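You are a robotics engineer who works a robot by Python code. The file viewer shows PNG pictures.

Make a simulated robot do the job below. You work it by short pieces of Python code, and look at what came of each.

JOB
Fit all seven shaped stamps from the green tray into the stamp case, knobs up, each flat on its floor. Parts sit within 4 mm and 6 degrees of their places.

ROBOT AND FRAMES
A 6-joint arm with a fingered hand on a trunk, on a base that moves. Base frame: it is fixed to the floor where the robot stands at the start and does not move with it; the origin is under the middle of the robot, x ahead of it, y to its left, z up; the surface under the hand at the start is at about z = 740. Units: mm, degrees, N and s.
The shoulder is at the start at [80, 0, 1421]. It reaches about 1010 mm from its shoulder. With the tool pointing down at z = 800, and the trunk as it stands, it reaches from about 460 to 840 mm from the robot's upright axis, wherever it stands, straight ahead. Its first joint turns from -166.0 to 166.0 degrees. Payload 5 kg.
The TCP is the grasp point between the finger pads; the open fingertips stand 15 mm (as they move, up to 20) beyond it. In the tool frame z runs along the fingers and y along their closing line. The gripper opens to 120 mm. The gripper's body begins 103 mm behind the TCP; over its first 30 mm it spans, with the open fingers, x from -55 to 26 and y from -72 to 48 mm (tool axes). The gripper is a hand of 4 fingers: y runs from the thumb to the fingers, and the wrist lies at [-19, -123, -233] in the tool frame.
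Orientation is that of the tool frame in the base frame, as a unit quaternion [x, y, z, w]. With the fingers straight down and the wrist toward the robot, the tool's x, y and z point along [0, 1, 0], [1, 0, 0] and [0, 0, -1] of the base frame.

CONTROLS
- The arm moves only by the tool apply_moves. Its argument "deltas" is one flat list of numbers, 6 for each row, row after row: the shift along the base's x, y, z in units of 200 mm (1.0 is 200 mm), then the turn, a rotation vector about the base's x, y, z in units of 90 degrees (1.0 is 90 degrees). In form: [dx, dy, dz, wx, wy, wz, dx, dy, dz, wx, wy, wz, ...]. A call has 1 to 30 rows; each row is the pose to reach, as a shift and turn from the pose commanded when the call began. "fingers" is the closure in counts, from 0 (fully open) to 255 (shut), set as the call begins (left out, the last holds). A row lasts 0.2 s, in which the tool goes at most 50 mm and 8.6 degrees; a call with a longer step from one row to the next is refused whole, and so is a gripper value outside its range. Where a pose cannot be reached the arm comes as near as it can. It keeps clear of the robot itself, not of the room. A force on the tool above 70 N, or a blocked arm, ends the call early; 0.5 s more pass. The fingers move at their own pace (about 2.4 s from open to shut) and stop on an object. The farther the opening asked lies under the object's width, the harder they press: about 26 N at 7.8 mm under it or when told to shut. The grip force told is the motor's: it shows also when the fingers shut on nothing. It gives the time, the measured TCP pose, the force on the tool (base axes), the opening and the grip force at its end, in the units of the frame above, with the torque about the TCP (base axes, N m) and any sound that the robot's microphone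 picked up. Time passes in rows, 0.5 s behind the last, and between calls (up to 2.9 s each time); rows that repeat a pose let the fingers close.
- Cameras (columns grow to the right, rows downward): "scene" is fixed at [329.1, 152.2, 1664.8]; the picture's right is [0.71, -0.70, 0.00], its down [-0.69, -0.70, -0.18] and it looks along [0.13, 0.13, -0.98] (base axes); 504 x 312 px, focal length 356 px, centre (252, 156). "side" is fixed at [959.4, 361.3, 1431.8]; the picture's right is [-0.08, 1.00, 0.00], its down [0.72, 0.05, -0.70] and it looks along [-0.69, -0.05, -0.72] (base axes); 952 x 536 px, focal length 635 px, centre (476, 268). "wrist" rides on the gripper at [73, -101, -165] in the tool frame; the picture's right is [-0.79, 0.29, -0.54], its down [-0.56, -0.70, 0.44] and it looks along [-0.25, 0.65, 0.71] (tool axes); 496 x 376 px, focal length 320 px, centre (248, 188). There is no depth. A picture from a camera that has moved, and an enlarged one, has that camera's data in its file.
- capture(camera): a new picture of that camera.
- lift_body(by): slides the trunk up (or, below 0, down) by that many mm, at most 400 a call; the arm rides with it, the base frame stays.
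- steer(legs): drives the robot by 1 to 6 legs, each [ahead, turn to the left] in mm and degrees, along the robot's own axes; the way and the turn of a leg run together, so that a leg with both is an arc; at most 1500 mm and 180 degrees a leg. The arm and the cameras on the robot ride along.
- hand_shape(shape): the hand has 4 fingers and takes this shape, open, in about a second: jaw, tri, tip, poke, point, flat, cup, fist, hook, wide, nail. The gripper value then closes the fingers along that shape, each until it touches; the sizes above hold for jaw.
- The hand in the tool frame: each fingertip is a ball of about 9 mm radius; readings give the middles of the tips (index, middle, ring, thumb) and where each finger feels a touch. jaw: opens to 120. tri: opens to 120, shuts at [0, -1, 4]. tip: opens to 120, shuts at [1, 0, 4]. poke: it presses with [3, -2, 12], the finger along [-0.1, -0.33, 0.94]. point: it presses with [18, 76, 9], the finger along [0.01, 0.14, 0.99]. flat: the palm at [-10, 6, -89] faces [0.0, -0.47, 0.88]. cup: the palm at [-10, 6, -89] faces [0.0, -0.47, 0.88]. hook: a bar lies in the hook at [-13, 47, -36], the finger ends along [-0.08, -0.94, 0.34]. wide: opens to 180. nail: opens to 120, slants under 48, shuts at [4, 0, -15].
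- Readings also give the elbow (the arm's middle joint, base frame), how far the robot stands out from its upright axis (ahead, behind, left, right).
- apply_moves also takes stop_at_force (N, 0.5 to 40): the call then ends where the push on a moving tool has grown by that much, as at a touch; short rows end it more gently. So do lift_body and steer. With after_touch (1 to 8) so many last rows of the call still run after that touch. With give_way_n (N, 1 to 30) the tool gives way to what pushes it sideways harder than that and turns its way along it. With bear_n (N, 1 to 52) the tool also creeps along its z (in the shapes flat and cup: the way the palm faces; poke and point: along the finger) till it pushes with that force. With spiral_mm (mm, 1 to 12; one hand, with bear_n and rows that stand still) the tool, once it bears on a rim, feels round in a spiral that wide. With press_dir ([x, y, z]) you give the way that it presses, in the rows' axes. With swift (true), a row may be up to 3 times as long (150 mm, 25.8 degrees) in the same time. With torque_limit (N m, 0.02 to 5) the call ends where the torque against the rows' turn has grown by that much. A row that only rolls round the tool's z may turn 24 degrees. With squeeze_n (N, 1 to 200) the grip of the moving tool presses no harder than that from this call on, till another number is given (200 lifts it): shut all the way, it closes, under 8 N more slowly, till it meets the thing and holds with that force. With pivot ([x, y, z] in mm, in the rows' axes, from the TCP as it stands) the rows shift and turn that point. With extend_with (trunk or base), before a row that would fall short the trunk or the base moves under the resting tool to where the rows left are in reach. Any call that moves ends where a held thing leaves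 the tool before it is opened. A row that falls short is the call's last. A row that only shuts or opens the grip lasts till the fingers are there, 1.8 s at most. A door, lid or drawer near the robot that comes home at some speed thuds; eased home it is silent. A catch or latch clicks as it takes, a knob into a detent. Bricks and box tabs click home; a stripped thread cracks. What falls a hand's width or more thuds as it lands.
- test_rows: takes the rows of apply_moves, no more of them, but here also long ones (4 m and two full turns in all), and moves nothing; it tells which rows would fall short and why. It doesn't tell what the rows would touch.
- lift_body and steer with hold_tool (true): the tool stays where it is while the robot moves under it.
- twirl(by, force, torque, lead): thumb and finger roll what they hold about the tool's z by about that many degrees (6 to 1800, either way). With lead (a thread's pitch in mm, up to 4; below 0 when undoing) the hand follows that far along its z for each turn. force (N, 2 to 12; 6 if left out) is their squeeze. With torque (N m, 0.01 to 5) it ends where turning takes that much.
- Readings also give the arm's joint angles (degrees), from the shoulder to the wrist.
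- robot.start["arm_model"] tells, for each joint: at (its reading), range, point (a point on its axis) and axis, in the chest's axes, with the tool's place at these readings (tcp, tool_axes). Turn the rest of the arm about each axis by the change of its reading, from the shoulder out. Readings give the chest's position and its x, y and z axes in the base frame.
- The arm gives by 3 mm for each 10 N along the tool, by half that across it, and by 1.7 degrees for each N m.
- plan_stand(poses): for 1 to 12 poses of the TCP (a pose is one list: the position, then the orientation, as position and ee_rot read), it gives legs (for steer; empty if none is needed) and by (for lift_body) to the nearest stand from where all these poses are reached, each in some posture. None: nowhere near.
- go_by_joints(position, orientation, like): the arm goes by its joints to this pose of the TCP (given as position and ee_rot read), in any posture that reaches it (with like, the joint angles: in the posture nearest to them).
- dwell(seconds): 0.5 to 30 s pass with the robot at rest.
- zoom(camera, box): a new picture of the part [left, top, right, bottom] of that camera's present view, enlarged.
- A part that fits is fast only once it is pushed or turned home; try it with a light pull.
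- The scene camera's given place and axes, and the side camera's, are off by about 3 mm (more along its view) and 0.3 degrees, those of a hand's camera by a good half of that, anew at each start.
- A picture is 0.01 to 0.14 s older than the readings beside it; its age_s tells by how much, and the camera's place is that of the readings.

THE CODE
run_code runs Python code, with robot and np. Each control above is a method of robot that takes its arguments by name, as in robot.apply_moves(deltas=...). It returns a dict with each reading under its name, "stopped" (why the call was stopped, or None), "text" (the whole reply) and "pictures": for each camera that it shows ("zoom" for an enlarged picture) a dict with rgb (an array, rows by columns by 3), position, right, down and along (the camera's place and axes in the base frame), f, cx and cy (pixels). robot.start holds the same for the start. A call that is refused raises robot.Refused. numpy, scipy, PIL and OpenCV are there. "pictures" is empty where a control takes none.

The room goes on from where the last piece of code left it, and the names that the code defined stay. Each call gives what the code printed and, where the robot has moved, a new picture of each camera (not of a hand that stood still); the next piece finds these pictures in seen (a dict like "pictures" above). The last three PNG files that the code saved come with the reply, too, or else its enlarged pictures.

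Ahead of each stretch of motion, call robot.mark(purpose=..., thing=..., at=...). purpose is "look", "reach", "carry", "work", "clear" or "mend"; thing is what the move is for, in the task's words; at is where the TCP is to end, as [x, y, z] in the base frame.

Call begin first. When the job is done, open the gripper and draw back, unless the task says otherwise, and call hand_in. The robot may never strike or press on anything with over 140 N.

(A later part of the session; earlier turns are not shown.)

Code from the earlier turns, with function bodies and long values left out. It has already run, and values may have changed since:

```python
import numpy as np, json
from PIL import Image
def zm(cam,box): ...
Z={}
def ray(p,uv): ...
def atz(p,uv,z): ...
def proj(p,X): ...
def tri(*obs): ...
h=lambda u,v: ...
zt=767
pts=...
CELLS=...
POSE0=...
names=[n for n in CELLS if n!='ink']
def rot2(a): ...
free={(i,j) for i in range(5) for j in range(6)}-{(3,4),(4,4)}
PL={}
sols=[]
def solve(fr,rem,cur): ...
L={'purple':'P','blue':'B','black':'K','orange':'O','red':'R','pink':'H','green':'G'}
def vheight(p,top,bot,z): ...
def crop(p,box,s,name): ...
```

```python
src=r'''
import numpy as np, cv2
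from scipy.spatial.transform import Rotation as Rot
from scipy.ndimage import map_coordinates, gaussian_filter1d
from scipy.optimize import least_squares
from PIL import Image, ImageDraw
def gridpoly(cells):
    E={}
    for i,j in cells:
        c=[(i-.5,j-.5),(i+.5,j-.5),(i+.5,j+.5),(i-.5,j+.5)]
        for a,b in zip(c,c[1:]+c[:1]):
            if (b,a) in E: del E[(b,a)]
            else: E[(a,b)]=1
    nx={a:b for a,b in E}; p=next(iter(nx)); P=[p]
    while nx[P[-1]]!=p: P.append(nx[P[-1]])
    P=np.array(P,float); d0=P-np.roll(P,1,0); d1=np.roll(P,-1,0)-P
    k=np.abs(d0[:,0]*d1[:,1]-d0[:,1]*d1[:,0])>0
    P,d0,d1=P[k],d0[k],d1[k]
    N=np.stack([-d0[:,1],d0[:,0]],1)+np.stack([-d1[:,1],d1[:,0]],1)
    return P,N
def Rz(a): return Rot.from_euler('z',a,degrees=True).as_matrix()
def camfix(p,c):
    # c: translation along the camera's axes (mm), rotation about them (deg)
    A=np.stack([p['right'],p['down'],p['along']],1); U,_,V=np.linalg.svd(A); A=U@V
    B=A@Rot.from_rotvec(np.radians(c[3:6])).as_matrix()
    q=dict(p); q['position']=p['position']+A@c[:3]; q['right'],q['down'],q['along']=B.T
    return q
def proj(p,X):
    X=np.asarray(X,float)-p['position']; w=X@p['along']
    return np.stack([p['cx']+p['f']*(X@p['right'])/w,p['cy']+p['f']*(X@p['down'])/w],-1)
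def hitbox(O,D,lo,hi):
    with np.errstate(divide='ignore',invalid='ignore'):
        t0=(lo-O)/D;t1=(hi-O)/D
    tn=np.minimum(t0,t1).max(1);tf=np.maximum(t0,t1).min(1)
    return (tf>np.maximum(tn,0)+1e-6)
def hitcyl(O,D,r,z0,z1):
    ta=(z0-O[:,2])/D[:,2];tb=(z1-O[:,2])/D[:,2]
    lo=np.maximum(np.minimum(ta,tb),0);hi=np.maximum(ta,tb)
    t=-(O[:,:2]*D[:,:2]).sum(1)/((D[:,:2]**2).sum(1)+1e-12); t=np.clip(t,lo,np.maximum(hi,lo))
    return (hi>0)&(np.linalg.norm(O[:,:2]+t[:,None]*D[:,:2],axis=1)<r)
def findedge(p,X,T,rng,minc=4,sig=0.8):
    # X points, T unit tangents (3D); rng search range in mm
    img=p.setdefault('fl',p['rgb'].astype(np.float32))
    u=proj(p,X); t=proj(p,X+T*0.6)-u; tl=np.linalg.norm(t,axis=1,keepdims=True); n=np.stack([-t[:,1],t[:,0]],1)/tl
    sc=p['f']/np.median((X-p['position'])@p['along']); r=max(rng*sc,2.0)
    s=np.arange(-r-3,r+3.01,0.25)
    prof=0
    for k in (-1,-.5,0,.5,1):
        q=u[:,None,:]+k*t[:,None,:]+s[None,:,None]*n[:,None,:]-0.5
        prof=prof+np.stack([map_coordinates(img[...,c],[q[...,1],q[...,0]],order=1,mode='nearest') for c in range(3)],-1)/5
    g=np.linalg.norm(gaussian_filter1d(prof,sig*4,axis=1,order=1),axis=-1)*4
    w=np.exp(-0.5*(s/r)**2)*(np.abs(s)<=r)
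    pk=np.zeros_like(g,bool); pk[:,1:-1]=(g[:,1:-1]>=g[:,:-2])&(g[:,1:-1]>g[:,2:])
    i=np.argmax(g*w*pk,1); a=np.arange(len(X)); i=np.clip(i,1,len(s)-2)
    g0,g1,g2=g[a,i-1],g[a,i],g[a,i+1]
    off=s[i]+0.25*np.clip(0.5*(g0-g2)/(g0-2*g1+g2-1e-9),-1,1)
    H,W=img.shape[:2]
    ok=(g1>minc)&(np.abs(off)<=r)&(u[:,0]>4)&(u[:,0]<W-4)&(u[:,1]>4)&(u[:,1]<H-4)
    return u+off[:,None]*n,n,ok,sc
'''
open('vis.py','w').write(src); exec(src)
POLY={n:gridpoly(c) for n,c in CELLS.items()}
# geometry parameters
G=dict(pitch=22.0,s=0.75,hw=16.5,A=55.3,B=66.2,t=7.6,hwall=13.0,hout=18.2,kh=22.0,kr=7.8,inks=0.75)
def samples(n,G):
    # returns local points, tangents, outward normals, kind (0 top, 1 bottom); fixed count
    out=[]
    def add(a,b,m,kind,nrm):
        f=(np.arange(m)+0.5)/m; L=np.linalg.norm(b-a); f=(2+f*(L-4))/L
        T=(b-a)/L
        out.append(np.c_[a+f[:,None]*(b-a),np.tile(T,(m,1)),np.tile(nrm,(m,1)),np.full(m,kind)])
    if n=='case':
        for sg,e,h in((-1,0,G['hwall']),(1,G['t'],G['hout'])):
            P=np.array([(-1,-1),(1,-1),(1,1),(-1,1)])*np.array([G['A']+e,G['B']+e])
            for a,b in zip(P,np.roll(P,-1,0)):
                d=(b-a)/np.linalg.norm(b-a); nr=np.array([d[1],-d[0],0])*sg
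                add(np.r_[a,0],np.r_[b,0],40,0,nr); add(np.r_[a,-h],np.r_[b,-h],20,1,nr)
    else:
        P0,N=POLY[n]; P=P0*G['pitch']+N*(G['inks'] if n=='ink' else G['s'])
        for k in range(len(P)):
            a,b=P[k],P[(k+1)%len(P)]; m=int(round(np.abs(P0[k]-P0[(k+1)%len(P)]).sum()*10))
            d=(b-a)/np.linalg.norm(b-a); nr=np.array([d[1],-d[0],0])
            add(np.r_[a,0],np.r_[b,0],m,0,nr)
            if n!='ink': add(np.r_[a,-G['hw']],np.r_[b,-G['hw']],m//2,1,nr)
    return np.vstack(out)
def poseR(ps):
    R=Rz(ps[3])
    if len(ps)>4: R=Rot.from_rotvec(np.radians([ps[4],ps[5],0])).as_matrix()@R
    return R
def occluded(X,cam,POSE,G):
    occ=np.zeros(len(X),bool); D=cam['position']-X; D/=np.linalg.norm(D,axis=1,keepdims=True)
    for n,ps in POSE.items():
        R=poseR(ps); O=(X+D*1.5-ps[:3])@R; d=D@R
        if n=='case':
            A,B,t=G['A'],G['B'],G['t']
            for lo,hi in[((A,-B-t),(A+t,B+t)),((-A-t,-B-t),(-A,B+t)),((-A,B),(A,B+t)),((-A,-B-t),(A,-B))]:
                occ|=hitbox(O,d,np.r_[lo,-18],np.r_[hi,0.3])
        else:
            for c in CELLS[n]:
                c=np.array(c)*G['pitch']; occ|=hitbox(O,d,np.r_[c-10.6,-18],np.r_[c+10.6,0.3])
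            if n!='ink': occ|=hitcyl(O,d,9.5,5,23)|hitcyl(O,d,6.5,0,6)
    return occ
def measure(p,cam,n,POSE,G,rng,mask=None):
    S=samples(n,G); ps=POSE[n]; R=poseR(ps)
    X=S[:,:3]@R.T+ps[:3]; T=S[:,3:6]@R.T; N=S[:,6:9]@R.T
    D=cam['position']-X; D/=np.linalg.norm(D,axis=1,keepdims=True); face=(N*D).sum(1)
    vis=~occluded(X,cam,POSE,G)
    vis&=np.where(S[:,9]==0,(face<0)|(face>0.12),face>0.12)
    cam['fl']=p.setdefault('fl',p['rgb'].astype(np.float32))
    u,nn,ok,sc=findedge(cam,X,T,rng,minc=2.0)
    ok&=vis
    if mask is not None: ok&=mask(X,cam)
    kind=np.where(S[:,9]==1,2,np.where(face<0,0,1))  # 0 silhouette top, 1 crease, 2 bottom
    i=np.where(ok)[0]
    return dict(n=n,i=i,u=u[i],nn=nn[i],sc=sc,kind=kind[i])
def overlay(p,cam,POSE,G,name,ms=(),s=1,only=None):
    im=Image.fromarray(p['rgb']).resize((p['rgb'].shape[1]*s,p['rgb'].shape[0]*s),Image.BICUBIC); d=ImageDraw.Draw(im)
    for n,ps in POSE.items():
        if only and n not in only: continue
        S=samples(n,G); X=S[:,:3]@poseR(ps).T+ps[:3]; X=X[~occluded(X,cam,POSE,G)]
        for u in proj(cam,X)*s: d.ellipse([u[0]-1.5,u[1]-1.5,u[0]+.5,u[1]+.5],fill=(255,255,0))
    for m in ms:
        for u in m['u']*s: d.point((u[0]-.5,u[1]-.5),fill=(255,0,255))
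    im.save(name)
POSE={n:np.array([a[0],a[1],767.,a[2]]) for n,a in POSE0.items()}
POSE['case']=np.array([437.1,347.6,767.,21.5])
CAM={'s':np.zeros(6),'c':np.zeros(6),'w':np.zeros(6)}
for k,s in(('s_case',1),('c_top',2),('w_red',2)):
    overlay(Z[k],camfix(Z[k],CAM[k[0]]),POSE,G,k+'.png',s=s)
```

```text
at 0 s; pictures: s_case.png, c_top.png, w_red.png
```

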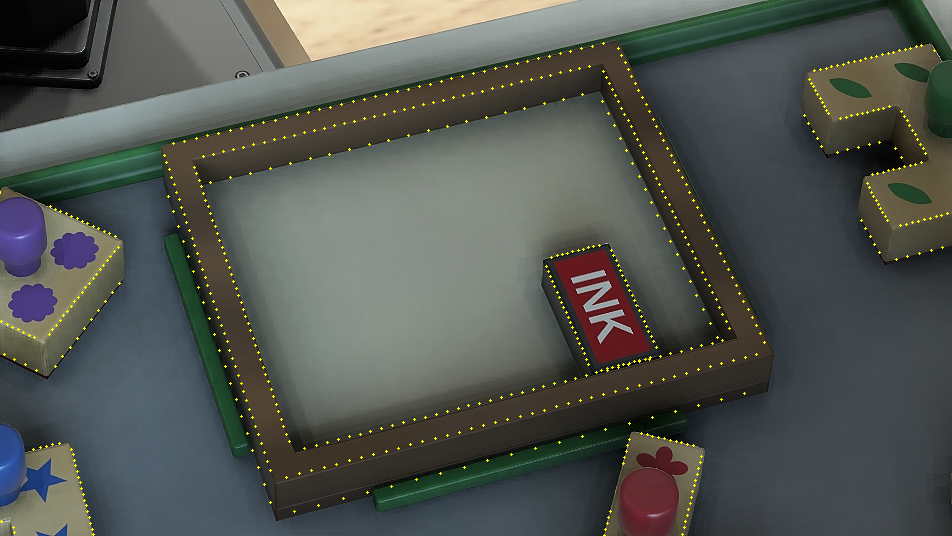

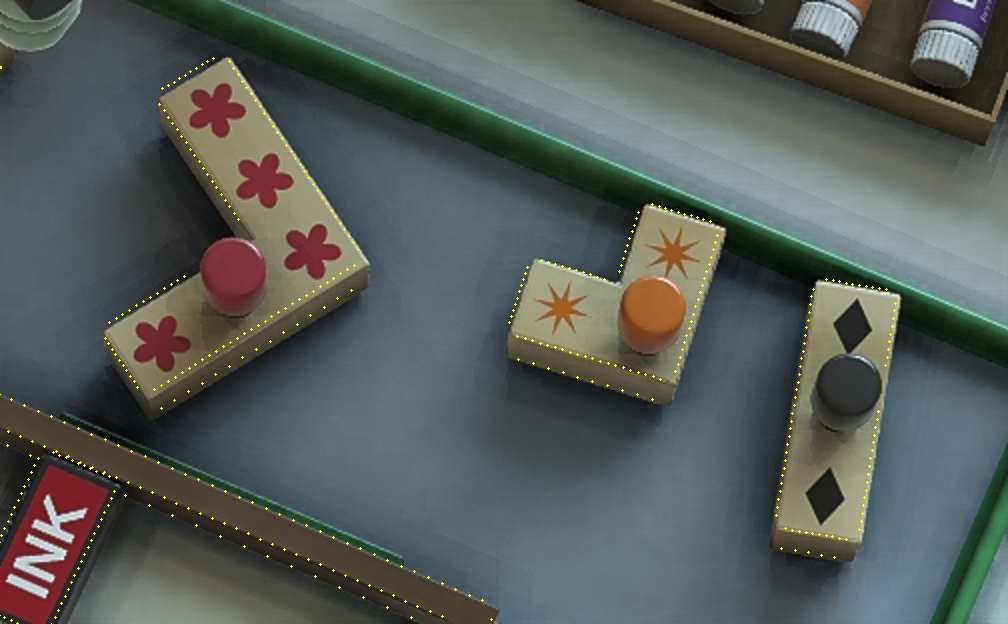

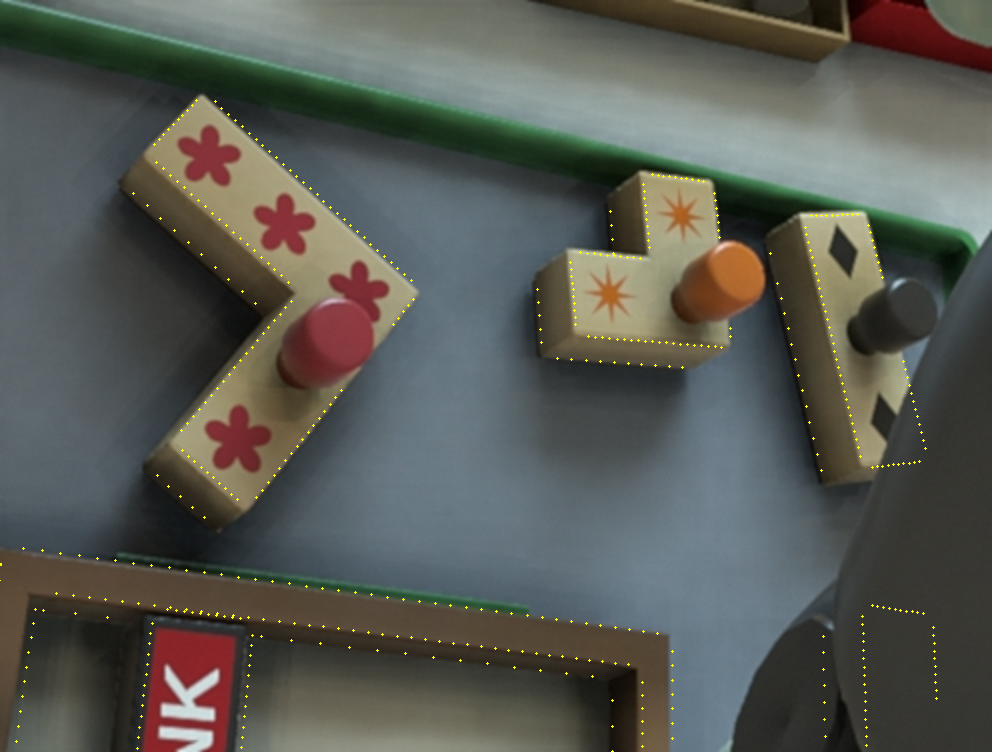

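```python
VIEWS={'s_case':['case','ink'],'s_left':['purple','blue'],'s_ll':['black','orange'],'s_red':['red'],'s_pink':['pink'],'s_green':['green'],
'c_case':['case','ink'],'c_right':['purple','blue'],'c_top':['red','orange','black'],'c_left':['green'],
'w_green':['green'],'w_pink':['pink'],'w_red':['red','orange'],'w_case':['case','ink']}
GK=['pitch','s','hw','A','B','t','hwall','hout','inks']
def pack(POSE,G,CAM):
    return np.r_[np.concatenate([POSE[n][[0,1,3]] for n in POSE]),POSE['red'][2],POSE['case'][2],POSE['ink'][2],[G[k] for k in GK],CAM['s'],CAM['c'],CAM['w']]
def unpack(x):
    P={};k=3*len(POSE)
    for i,n in enumerate(POSE):
        z=x[k+1] if n=='case' else x[k+2] if n=='ink' else x[k]
        P[n]=np.array([x[3*i],x[3*i+1],z,x[3*i+2]])
    g=dict(G);g.update(zip(GK,x[k+3:k+3+len(GK)]));c=x[k+3+len(GK):]
    return P,g,{'s':c[:6],'c':c[6:12],'w':c[12:18]}
PRI={'s':np.array([2,2,4,.2,.2,.2]),'c':np.array([2,2,4,.2,.2,.2]),'w':np.array([1.1,1.1,2,.12,.12,.12])}
def resid(m,cam,ps,S):
    X=S[m['i'],:3]@poseR(ps).T+ps[:3]
    return ((proj(cam,X)-m['u'])*m['nn']).sum(1)/m['sc']
for it,rng in enumerate([2.5,2,1.2,0.9]):
    MS=[(k,measure(Z[k],camfix(Z[k],CAM[k[0]]),n,POSE,G,rng)) for k in VIEWS for n in VIEWS[k]]
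    def f(x):
        P,g,C=unpack(x);S={n:samples(n,g) for n in P};cams={k:camfix(Z[k],C[k[0]]) for k in VIEWS}
        r=[]
        for k,m in MS:
            e=resid(m,cams[k],P[m['n']],S[m['n']])/0.25
            e=np.sign(e)*np.sqrt(np.log1p(e*e))
            r.append(e*np.array([1,.6,.6])[m['kind']]*0.5)
        return np.concatenate(r+[C[k]/PRI[k] for k in C])
    o=least_squares(f,pack(POSE,G,CAM),max_nfev=12)
    POSE,G,CAM=unpack(o.x)
np.set_printoptions(precision=2)
print(G);print(CAM)
for n in POSE:print(n,POSE[n])
for k,m in MS:
    e=resid(m,camfix(Z[k],CAM[k[0]]),POSE[m['n']],samples(m['n'],G));print(k,m['n'],len(e),np.round(np.median(abs(e)),2),end=' | ')
for k,s in(('s_case',2),('c_case',3),('w_case',2)):
    overlay(Z[k],camfix(Z[k],CAM[k[0]]),POSE,G,k+'.png',s=s)
```

```text
{'pitch': np.float64(21.99557554838289), 's': np.float64(0.5036112309291781), 'hw': np.float64(16.26963337894008), 'A': np.float64(55.85431787984037), 'B': np.float64(66.4744009499107), 't': np.float64(7.864692878040449), 'hwall': np.float64(13.672662089928341), 'hout': np.float64(15.421774899325811), 'kh': 22.0, 'kr': 7.8, 'inks': np.float64(1.9249228132750147)}
{'s': array([ 0.07, -0.4 ,  1.45, -0.13,  0.04, -0.16]), 'c': array([-0.16,  0.84, -2.13,  0.09, -0.04, -0.23]), 'w': array([-0.07, -0.31,  1.  , -0.02, -0.07,  0.16])}
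purple [453.84 221.7  765.55  65.23]
blue [532.09 228.36 765.55  20.29]
black [617.79 280.32 765.55  35.44]
orange [598.17 327.09 765.55  27.58]
red [532.62 404.86 765.55 -11.51]
pink [506.55 524.8  765.55   3.68]
green [378.69 495.91 765.55  21.47]
ink [456.91 392.69 768.07  21.49]
case [436.9  349.08 764.76  21.65]
s_case case 391 0.12 | s_case ink 60 0.15 | s_left purple 90 0.1 | s_left blue 68 0.12 | s_ll black 90 0.04 | s_ll orange 89 0.07 | s_red red 110 0.04 | s_pink pink 113 0.08 | s_green green 133 0.06 | c_case case 287 0.1 | c_case ink 46 0.17 | c_right purple 40 0.04 | c_right blue 96 0.07 | c_top red 140 0.09 | c_top orange 69 0.07 | c_top black 51 0.05 | c_left green 139 0.08 | w_green green 70 0.06 | w_pink pink 105 0.14 | w_red red 106 0.07 | w_red orange 85 0.1 | w_case case 224 0.08 | w_case ink 50 0.06 |
at 0 s; pictures: s_case.png, c_case.png, w_case.png
```

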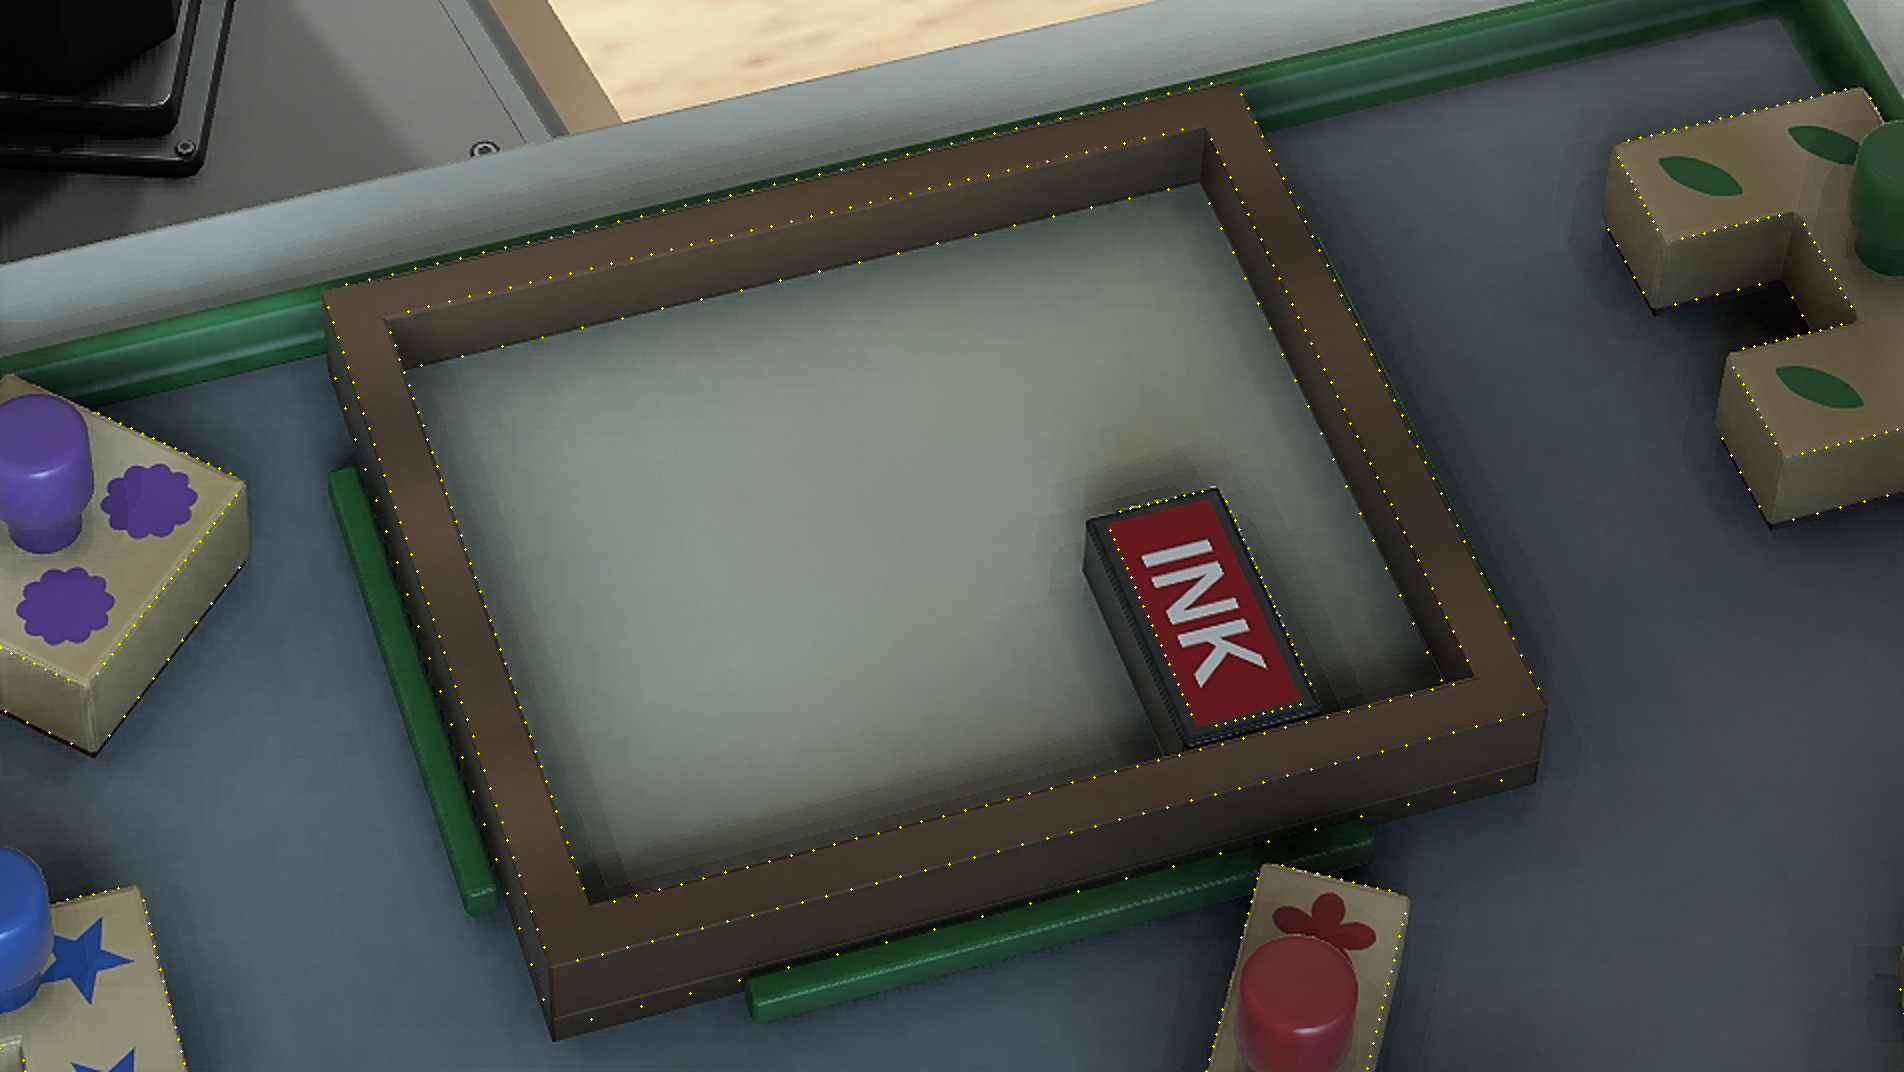

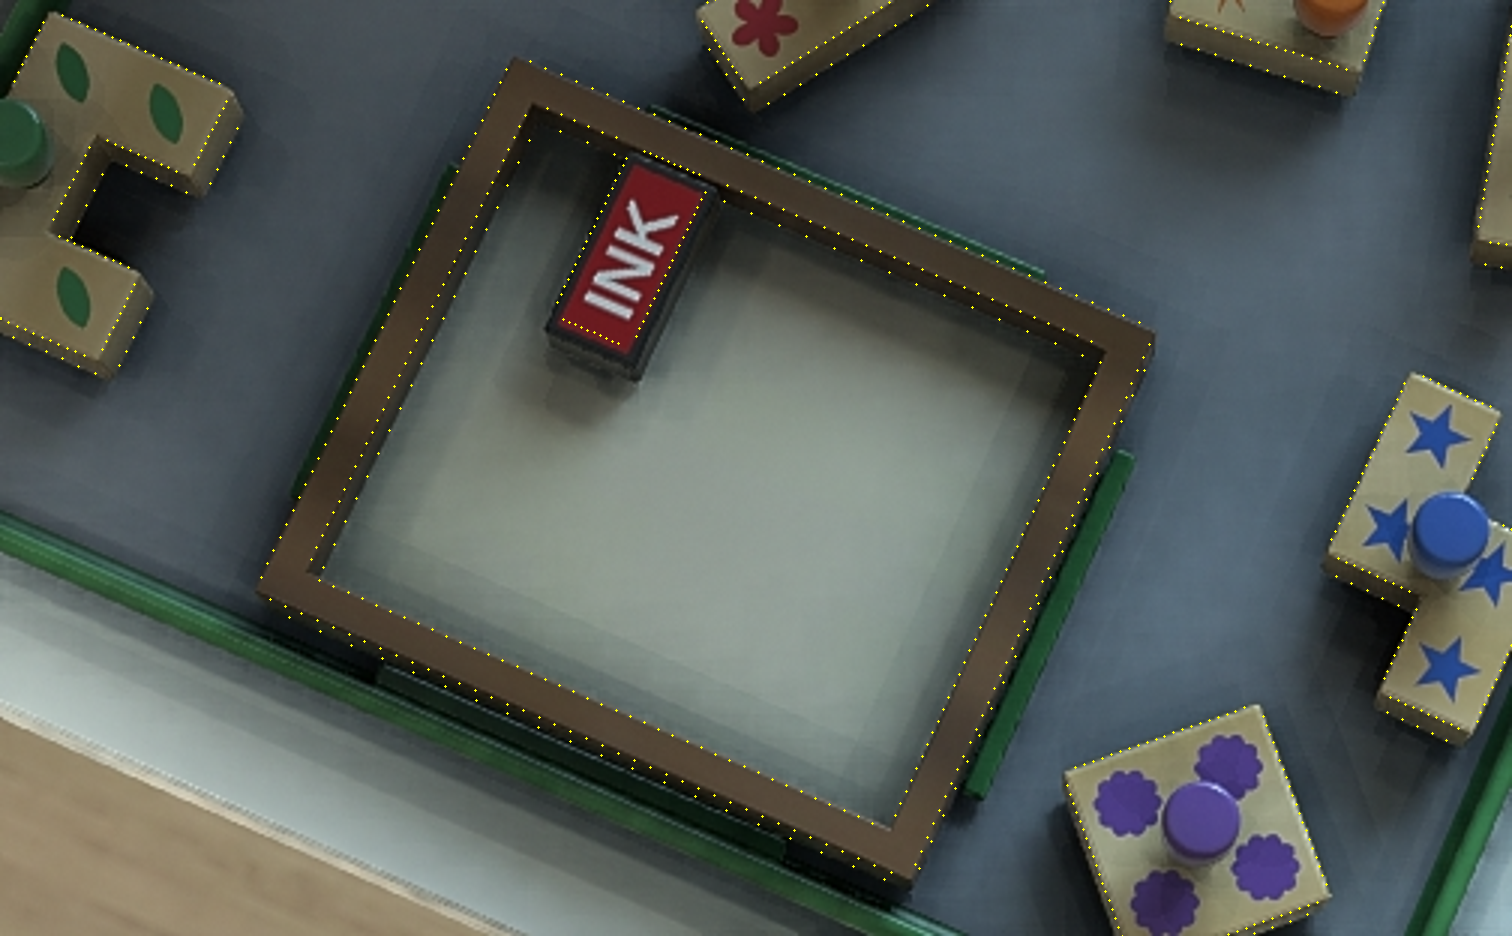

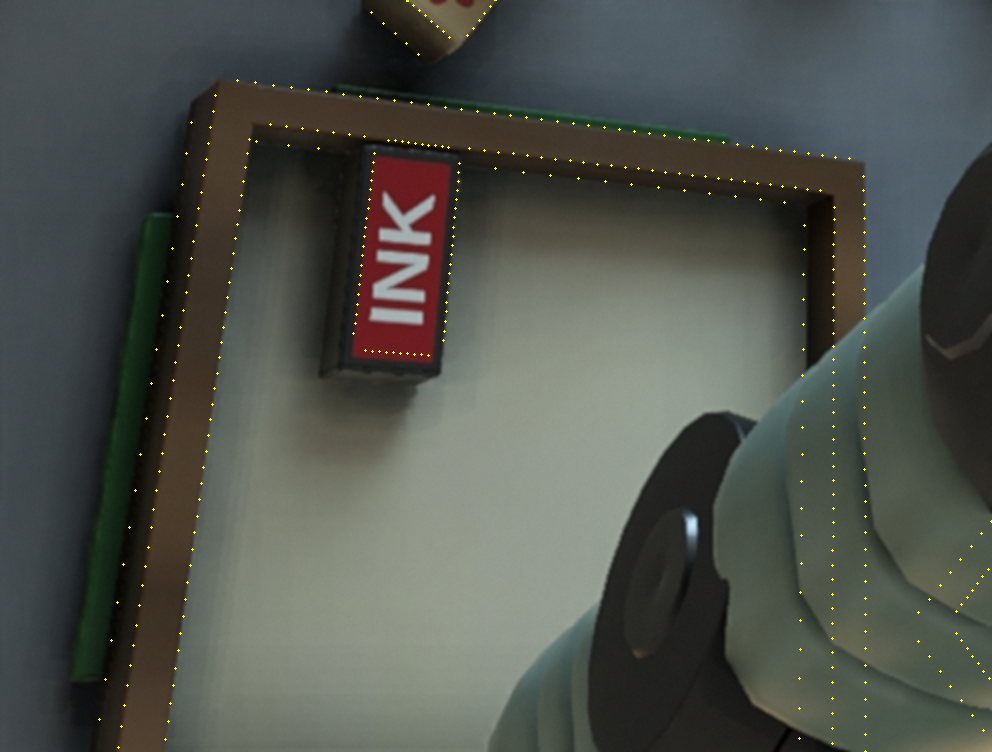

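```python
def fitstatic(n,keys,ps0,g0,gk,rngs=(2,1.5,1,0.8),CAMS=None,pics=None):
    ps=ps0.copy();g=dict(g0);pics=pics or Z
    cams={k:camfix(pics[k],CAM[k[0]]) for k in keys}
    for rng in rngs:
        P=dict(POSE);P[n]=ps
        ms=[(k,measure(pics[k],cams[k],n,P,g,rng)) for k in keys]
        def f(x):
            gg=dict(g);gg.update(zip(gk,x[4:]));S=samples(n,gg);r=[]
            for k,m in ms:
                e=resid(m,cams[k],x[:4],S)/0.25;r.append(np.sign(e)*np.sqrt(np.log1p(e*e))*np.array([1,.6,.6])[m['kind']])
            return np.concatenate(r)
        o=least_squares(f,np.r_[ps,[g[k] for k in gk]],max_nfev=20);ps=o.x[:4];g.update(zip(gk,o.x[4:]))
    return ps,g,o.cost,ms,cams
for z in (765.5,766.5,767.5):
    d=z-764.76
    ps,g,c,ms,cams=fitstatic('case',['s_case','c_case','w_case'],np.array([436.9+d*.6,349.08,z,21.65]),dict(G,A=55.6,B=66.5,t=7.8,hwall=13,hout=18),['A','B','t','hwall'],rngs=(1.2,1,.8,.8))
    print(ps,[round(g[k],2) for k in['A','B','t','hwall']],c,[len(m['i']) for k,m in ms])
S=samples('case',g)
for k,m in ms:
    e=resid(m,cams[k],ps,S); 
    X=S[m['i'],:3]@poseR(ps).T+ps[:3]; N=S[m['i'],6:9]@poseR(ps).T
    sg=np.sign(((proj(cams[k],X+N)-proj(cams[k],X))*m['nn']).sum(1))
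    eid=(m['i']//60)*2+(m['i']%60>=40)
    print(k,[(int(j),int((eid==j).sum()),int(m['kind'][eid==j][0]),round(float(np.median(-(e*sg)[eid==j])),2)) for j in np.unique(eid)])
ps2,g2,c,ms,cams=fitstatic('ink',['s_case','c_case','w_case'],np.array([456.6,392.3,766,21.6]),dict(G,inks=2.6),['inks'],rngs=(1.2,1,.8,.8))
print(ps2,g2['inks'],c,(ps2[:2]-ps[:2])@rot2(ps[3]))
```

```text
[436.9  349.08 764.72  21.65] [np.float64(55.85), np.float64(66.48), np.float64(7.89), np.float64(13.63)] 129.57857138295662 [391, 286, 225]
[436.9  349.08 764.73  21.65] [np.float64(55.85), np.float64(66.48), np.float64(7.89), np.float64(13.63)] 129.24195805005758 [391, 286, 225]
[438.41 349.17 766.48  21.68] [np.float64(55.03), np.float64(66.2), np.float64(8.14), np.float64(12.65)] 172.52722015153583 [390, 261, 104]
s_case [(0, 40, 0, -0.1), (2, 40, 0, -0.1), (4, 40, 1, -0.2), (5, 19, 2, 0.12), (6, 40, 1, 0.04), (7, 20, 2, -0.04), (8, 40, 1, -0.08), (9, 16, 2, 0.19), (10, 40, 1, 0.25), (11, 15, 2, 0.15), (12, 40, 0, -0.07), (14, 40, 0, 0.47)]
c_case [(0, 40, 0, 0.19), (2, 31, 1, 1.0), (3, 12, 2, 0.12), (4, 40, 1, -0.41), (5, 20, 2, -0.06), (6, 37, 0, 0.32), (10, 30, 0, 0.01), (12, 40, 0, -0.04), (14, 1, 1, -0.83), (15, 10, 2, -0.61)]
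w_case [(0, 7, 1, 0.13), (1, 4, 2, 0.42), (2, 1, 1, -0.53), (3, 16, 2, -0.06), (4, 26, 0, 0.02), (8, 7, 0, -0.37), (10, 29, 0, -0.12), (12, 2, 1, 0.74), (13, 12, 2, -0.03)]
[457.4  391.8  767.65  21.83] 2.959032093886281 27.704871346655032 [33.39 32.6 ]
at 0 s; pictures: none, as the robot has not moved
```

```python
def zoomat(cam,X,scale=6):
    p=robot.capture(camera=cam)['pictures'][cam]; u=proj(p,X); H,W=p['rgb'].shape[:2]
    w,h_=W/scale/2,H/scale/2
    cx=np.clip(u[0],w,W-w);cy=np.clip(u[1],h_,H-h_)
    return zm(cam,[float(cx-w),float(cy-h_),float(cx+w),float(cy+h_)])
def casept(u,v,z=0,ps=None):
    ps=POSE['case'] if ps is None else ps
    return ps[:3]+poseR(ps)@np.array([u,v,z])
tiles=[]
for cam in('side','scene'):
    row=[]
    for i,(a,b) in enumerate([(-1,-1),(-1,1),(1,1),(1,-1)]):
        X=casept(a*58,b*69); p=zoomat(cam,X); key=('s' if cam=='side' else 'c')+'_k%d'%i; Z[key]=p
        u=proj(camfix(p,CAM[key[0]]),X); r=60 if cam=='side' else 30; s=240//r
        x0,y0=int(u[0])-r,int(u[1])-r
        im=(255*np.clip(p['rgb']/160.,0,1)**0.7).astype(np.uint8)
        t=Image.fromarray(im).crop((x0,y0,x0+2*r,y0+2*r)).resize((480,480),Image.BICUBIC)
        d=ImageDraw.Draw(t)
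        for e,zz in((0,0),(G['t'],0),(0,-G['hwall'])):
            q=(proj(camfix(p,CAM[key[0]]),casept(a*(G['A']+e),b*(G['B']+e),zz))-(x0,y0))*s
            d.ellipse([q[0]-2,q[1]-2,q[0]+2,q[1]+2],fill=(255,255,0))
        row.append(np.array(t));print(key,x0,y0,s)
    tiles.append(np.hstack(row))
Image.fromarray(np.vstack(tiles)).save('a.png')
```

```text
s_k0 412 201 4
s_k1 413 202 4
s_k2 412 203 4
s_k3 411 202 4
c_k0 223 127 8
c_k1 225 126 8
c_k2 225 127 8
c_k3 224 128 8
at 0 s; pictures: a.png
```

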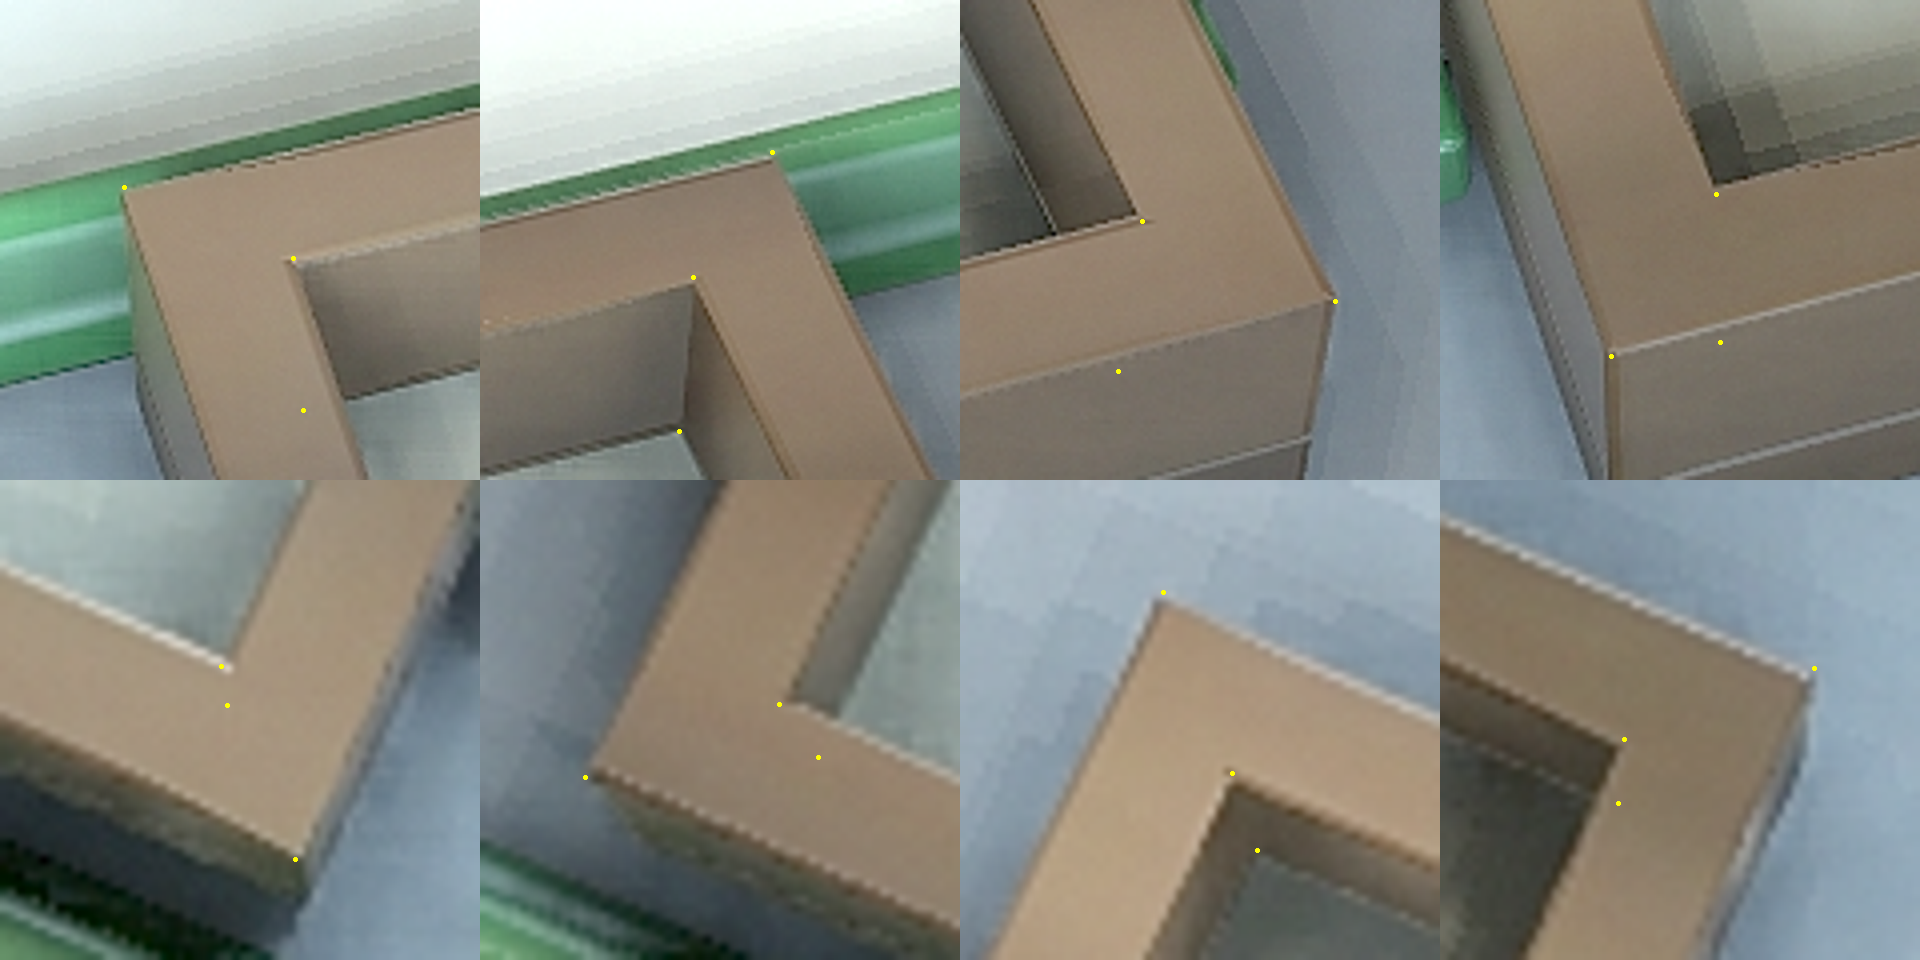

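```python
ck=['s_k%d'%i for i in range(4)]+['c_k%d'%i for i in range(4)]+['w_case']
for z in(765,765.6,766.2):
    ps,g,c,ms,cams=fitstatic('case',ck,np.array([436.9+(z-764.76)*.6,349.0,z,21.6]),dict(G,A=55.5,B=66.5,t=8,hwall=13,hout=18),['A','B','t','hwall'],rngs=(.9,.8,.7,.7))
    print(ps,[round(float(g[k]),2) for k in['A','B','t','hwall']],c)
AM=robot.start['arm_model']
J=[0,1,3,4,5,6]
q0=np.array(AM['at'])[J];PT=np.array(AM['point'])[J];AX=np.array(AM['axis'])[J];RNG=np.array(AM['range'])[J]
AX=AX/np.linalg.norm(AX,axis=1,keepdims=True)
T0=np.array(AM['tcp']);R0=np.array(AM['tool_axes']).T
def fk(q,chest=np.array([0,0,1420.8]),full=False):
    R=np.eye(3);t=np.zeros(3);P=[];A=[]
    for i in range(6):
        P.append(R@PT[i]+t+chest);A.append(R@AX[i])
        Ri=Rot.from_rotvec(AX[i]*np.radians(q[i]-q0[i])).as_matrix()
        t=t+R@(PT[i]-Ri@PT[i]);R=R@Ri
    if full:return R@T0+t+chest,R@R0,np.array(P),np.array(A)
    return R@T0+t+chest,R@R0
RD=np.array([[0,1,0],[1,0,0],[0,0,-1.]])
def toolR(yaw): return Rz(yaw)@RD
def ik(p,R,q,chest=np.array([0,0,1420.8])):
    q=np.array(q,float)
    for _ in range(40):
        a,B,P,A=fk(q,chest,True)
        e=np.r_[p-a,Rot.from_matrix(R@B.T).as_rotvec()*300]
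        if np.linalg.norm(e)<0.05:return q,True
        Jm=np.vstack([np.cross(A,a-P).T,A.T*300])
        dq=np.linalg.solve(Jm.T@Jm+25*np.eye(6),Jm.T@e);q+=np.degrees(dq*min(1,0.3/np.abs(dq).max()))
    return q,False
TGT={'pink':((0,1),0),'orange':((1,3),180),'purple':((.5,4.5),0),'blue':((2,1.5),0),'black':((3,0),0),'red':((3,5),180),'green':((4,2),-90)}
def target(n,case=None):
    case=POSE['case'] if case is None else case
    (i,j),r=TGT[n]; X=casept((i-2)*22,(j-2.5)*22,0,case); return np.r_[X,case[3]+r]
for n in names: print(n,target(n),(target(n)[3]-POSE[n][3]+180)%360-180)
def yawrange(p,dz=0):
    ch=np.array([0,0,1420.8+dz]);out=[]
    qs,ok=ik(p,toolR(0),q0,ch)
    for sg in(-1,1):
        q=qs.copy();y=0;L=[]
        while abs(y)<230:
            q,ok=ik(p,toolR(y),q,ch)
            L.append((y,ok and np.all(q>RNG[:,0])&np.all(q<RNG[:,1]),q.copy()))
            if not ok:break
            y+=5*sg
        out+=L[::-1] if sg<0 else L[1:]
    return out
def summarize(o):
    s=[];cur=None
    for y,ok,q in o:
        if ok and cur is None:cur=y
        if not ok and cur is not None:s.append((cur,y-5));cur=None
    if cur is not None:s.append((cur,y))
    return s
for dz in(0,-150,-300):
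    print('dz',dz)
    for n in names:
        print(n,summarize(yawrange(np.r_[POSE[n][:2],783],dz)),summarize(yawrange(np.r_[target(n)[:2],788],dz)))
```

```text
[436.89 349.08 764.68  21.69] [55.83, 66.49, 7.91, 13.58] 150.33592158064658
[436.89 349.08 764.68  21.69] [55.83, 66.49, 7.91, 13.58] 150.33605783697905
[437.91 348.97 765.74  21.75] [55.24, 66.08, 8.56, 12.53] 194.58153697820168
purple [390.   377.8  764.76  21.65] -43.5824443627904
blue [445.02 328.63 764.76  21.65] 1.354247968581376
black [477.64 306.07 764.76  21.65] -13.791401761912198
orange [412.4  351.18 764.76 201.65] 174.07057609750018
red [437.06 408.31 764.76 201.65] -146.838732327932
pink [408.18 302.17 764.76  21.65] 17.971575598638765
green [481.86 355.08 764.76 -68.35] -89.82450508503668
dz 0
purple [(-80, 155)] [(-80, 220)]
blue [(-140, 195)] [(-90, 210)]
black [(-75, 110)] [(-130, 205)]
orange [(-70, 115)] [(-80, 210)]
red [(-60, 125)] [(-90, 170)]
pink [(-20, 105)] [(-70, 170)]
green [(-60, 155)] [(-105, 170)]
dz -150
purple [(-40, 105)] [(-25, 130)]
blue [(-55, 115)] [(-35, 125)]
black [(-120, -120), (-75, 155)] [(-40, 120)]
orange [(-110, -110), (-75, 155)] [(-30, 125)]
red [(-105, -105), (-60, 170)] [(-35, 140)]
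pink [(-55, 140)] [(-30, 115)]
green [(-35, 165)] [(-40, 130)]
dz -300
purple [] [(30, 75)]
blue [(-5, 65)] [(20, 70)]
black [(-35, 95)] [(10, 70)]
orange [(-30, 105)] [(30, 70)]
red [(-20, 110)] [(10, 95)]
pink [(-30, 160)] []
green [(5, 120)] [(5, 85)]
at 0 s; pictures: none, as the robot has not moved
```

```python
for y in(0,15,30,45,60):
    print(y,ik(np.r_[POSE['pink'][:2],784],toolR(y),q0)[0],ik(np.r_[target('pink')[:2],789],toolR(y+18),q0)[0])
LAST=dict(robot.start)
def curpose(r=None):
    r=r or LAST
    return np.array(r['position'],float),Rot.from_quat(r['ee_rot']).as_matrix()
def show(r):
    global LAST
    LAST=r; print(r['text'])
    return r
def path_rows(way,R1,vmax=40,wmax=8.0,rot_span=(0,1),nmin=3,base=None,round_=25):
    # smooth path through waypoints from the current pose; rows relative to it
    p0,Ra=base or curpose()
    W=[p0]+[np.array(w,float) for w in way]
    pts=[W[0]]
    for a,b,c in zip(W,W[1:],W[2:]):
        la,lc=np.linalg.norm(a-b),np.linalg.norm(c-b)
        A=b+(a-b)*min(round_/la,.5);C=b+(c-b)*min(round_/lc,.5)
        pts+=[(1-t)**2*A+2*t*(1-t)*b+t*t*C for t in np.linspace(0,1,12)]
    pts=np.array(pts+[W[-1]]);s=np.r_[0,np.cumsum(np.linalg.norm(np.diff(pts,axis=0),axis=1)+1e-9)]
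    rv=Rot.from_matrix(R1@Ra.T).as_rotvec() if not isinstance(R1,tuple) else R1[0]
    u=np.linspace(0,1,801);P=np.stack([np.interp(u*s[-1],s,pts[:,k]) for k in range(3)],1)
    fr=np.clip((u-rot_span[0])/(rot_span[1]-rot_span[0]),0,1)
    cost=np.r_[0,np.cumsum(np.maximum(np.diff(u)*s[-1]/vmax,np.diff(fr)*np.degrees(np.linalg.norm(rv))/wmax))]
    n=max(nmin,int(np.ceil(cost[-1]))+3)
    v=np.minimum(1,np.minimum(np.arange(1,n+1)/3,np.arange(n,0,-1)/4));c=np.cumsum(v)/v.sum()*cost[-1]
    uu=np.interp(c,cost,u);rows=[]
    for x in uu:
        p=np.array([np.interp(x,u,P[:,k]) for k in range(3)])
        rows.append(np.r_[(p-p0)/200,np.degrees(rv*np.interp(x,u,fr))/90])
    return np.array(rows)
def flat(rows):return [float(x) for x in np.asarray(rows).ravel()]
robot.mark(purpose='reach',thing='pink stamp',at=[506.5,524.8,784])
show(robot.hand_shape(shape='tri'))
rows=path_rows([[506.5,524.8,870],[506.5,524.8,822]],toolR(30),rot_span=(0,.8))
t=robot.test_rows(deltas=flat(rows));print(len(rows),t['text'])
```

```text
0 [-59.    33.88  47.79 -34.69 -65.03  69.34] [-48.52  -7.36 105.5  -19.48 -66.43  33.27]
15 [-56.59  29.3   55.76 -27.82 -58.86  50.59] [-42.9   -8.25 106.35  -6.76 -61.69  11.15]
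30 [-53.55  26.81  59.94 -17.43 -53.41  29.79] [-37.24  -7.5  105.64   7.32 -61.83 -12.1 ]
45 [-50.2   26.25  60.85  -4.07 -50.29   6.76] [-32.41  -5.25 103.44  19.5  -66.49 -33.32]
60 [-46.94  27.59  58.63  10.16 -50.4  -17.02] [-28.96  -1.82  99.87  28.24 -73.82 -51.14]
clock: 0.9
position: [413.8, 427.8, 1039.9]
ee_rot: [0.707, 0.707, -0.001, 0.001]
wrist_force: [-0.2, 0.4, -0.3]
moment: [0.01, 0.01, -0.02]
opening: 118.3
finger_force: 0.1
shape: tri
fingertips: [[11.1, 67.9, 4.6], [-11.2, 69.1, 4.8], [-32.9, -9.4, -62.5], [-0.3, -69.5, 1.9]]
joint angles: [-62.7, 22.6, 0.0, 112.4, -35.1, -111.8, 42.5]
elbow: [164.9, 169.5, 1061.5]
trunk travel left (down, up): [-700.0, 140.0]
robot x, y, heading: [-2.0, 0.5, -0.2]
stands out: [506.0, 296.0, 519.0, 338.0]
chest position: [-0.2, 0.0, 1420.8]
chest axes: [[1.0, 0.0, 0.0], [0.0, 1.0, -0.0001], [0.0, 0.0001, 1.0]]
10 every row is in reach
fingertips at the last pose, as now bent (base frame): [[560.0, 569.0, 818.0], [572.0, 550.0, 817.0], [515.0, 492.0, 885.0], [446.0, 490.0, 820.0]]
at 1 s; pictures: scene, wrist, side
```

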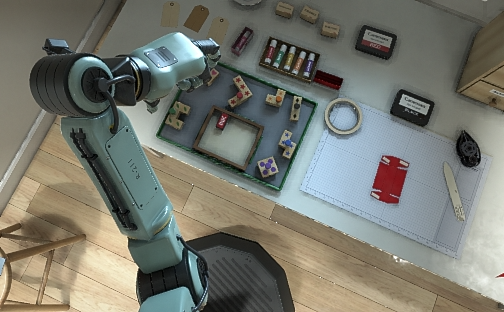

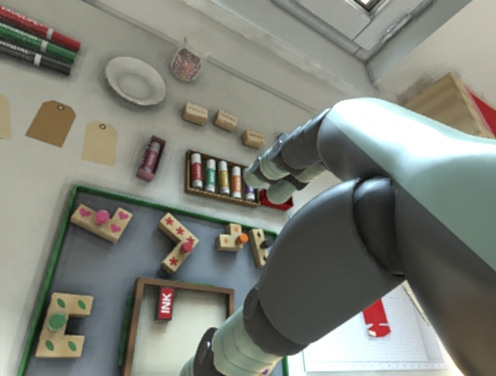

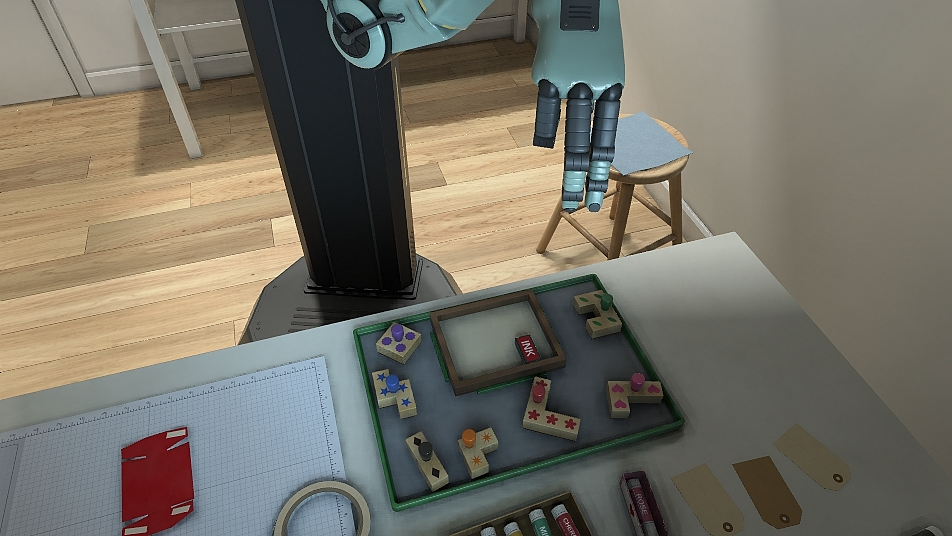

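```python
def move(rows,**kw):
    return show(robot.apply_moves(deltas=flat(rows),**kw))
KY=1.5
def grasp_xy(n,yaw): return POSE[n][:2]-toolR(yaw)[:2,1]*KY
g=grasp_xy('pink',30)
rows=path_rows([np.r_[g,880],np.r_[g,815]],toolR(30),rot_span=(0,.8),vmax=36)
r=move(rows,fingers=195)
print(g)
a=zoomat('side',np.r_[g,795],5);b=zoomat('wrist',np.r_[g,780],3)
Image.fromarray(a['rgb']).save('a.png');Image.fromarray(b['rgb']).resize((992,752),Image.BICUBIC).save('b.png')
```

```text
clock: 3.6
position: [505.4, 524.8, 815.5]
ee_rot: [0.501, 0.865, -0.002, 0.0]
wrist_force: [-0.1, 0.0, -0.7]
moment: [0.05, 0.03, 0.01]
opening: 29.0
finger_force: 0.1
shape: tri
fingertips: [[10.9, 22.9, 5.4], [-11.7, 23.4, 4.3], [-33.8, -8.5, -65.0], [-0.2, -24.2, 2.4]]
joint angles: [-53.7, 26.2, 0.0, 66.4, -16.4, -59.2, 28.1]
elbow: [212.1, 172.6, 1074.4]
joints allow a turn about the tool's z of: [60.0, -80.0]
trunk travel left (down, up): [-700.0, 140.0]
robot x, y, heading: [-2.0, 0.5, -0.2]
stands out: [577.0, 296.0, 575.0, 338.0]
chest position: [-0.2, 0.1, 1420.8]
chest axes: [[1.0, 0.0, 0.0], [0.0, 1.0, -0.0002], [0.0, 0.0002, 1.0]]
[505.25 524.05]
at 4 s; pictures: scene, wrist, side, a.png, b.png
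```

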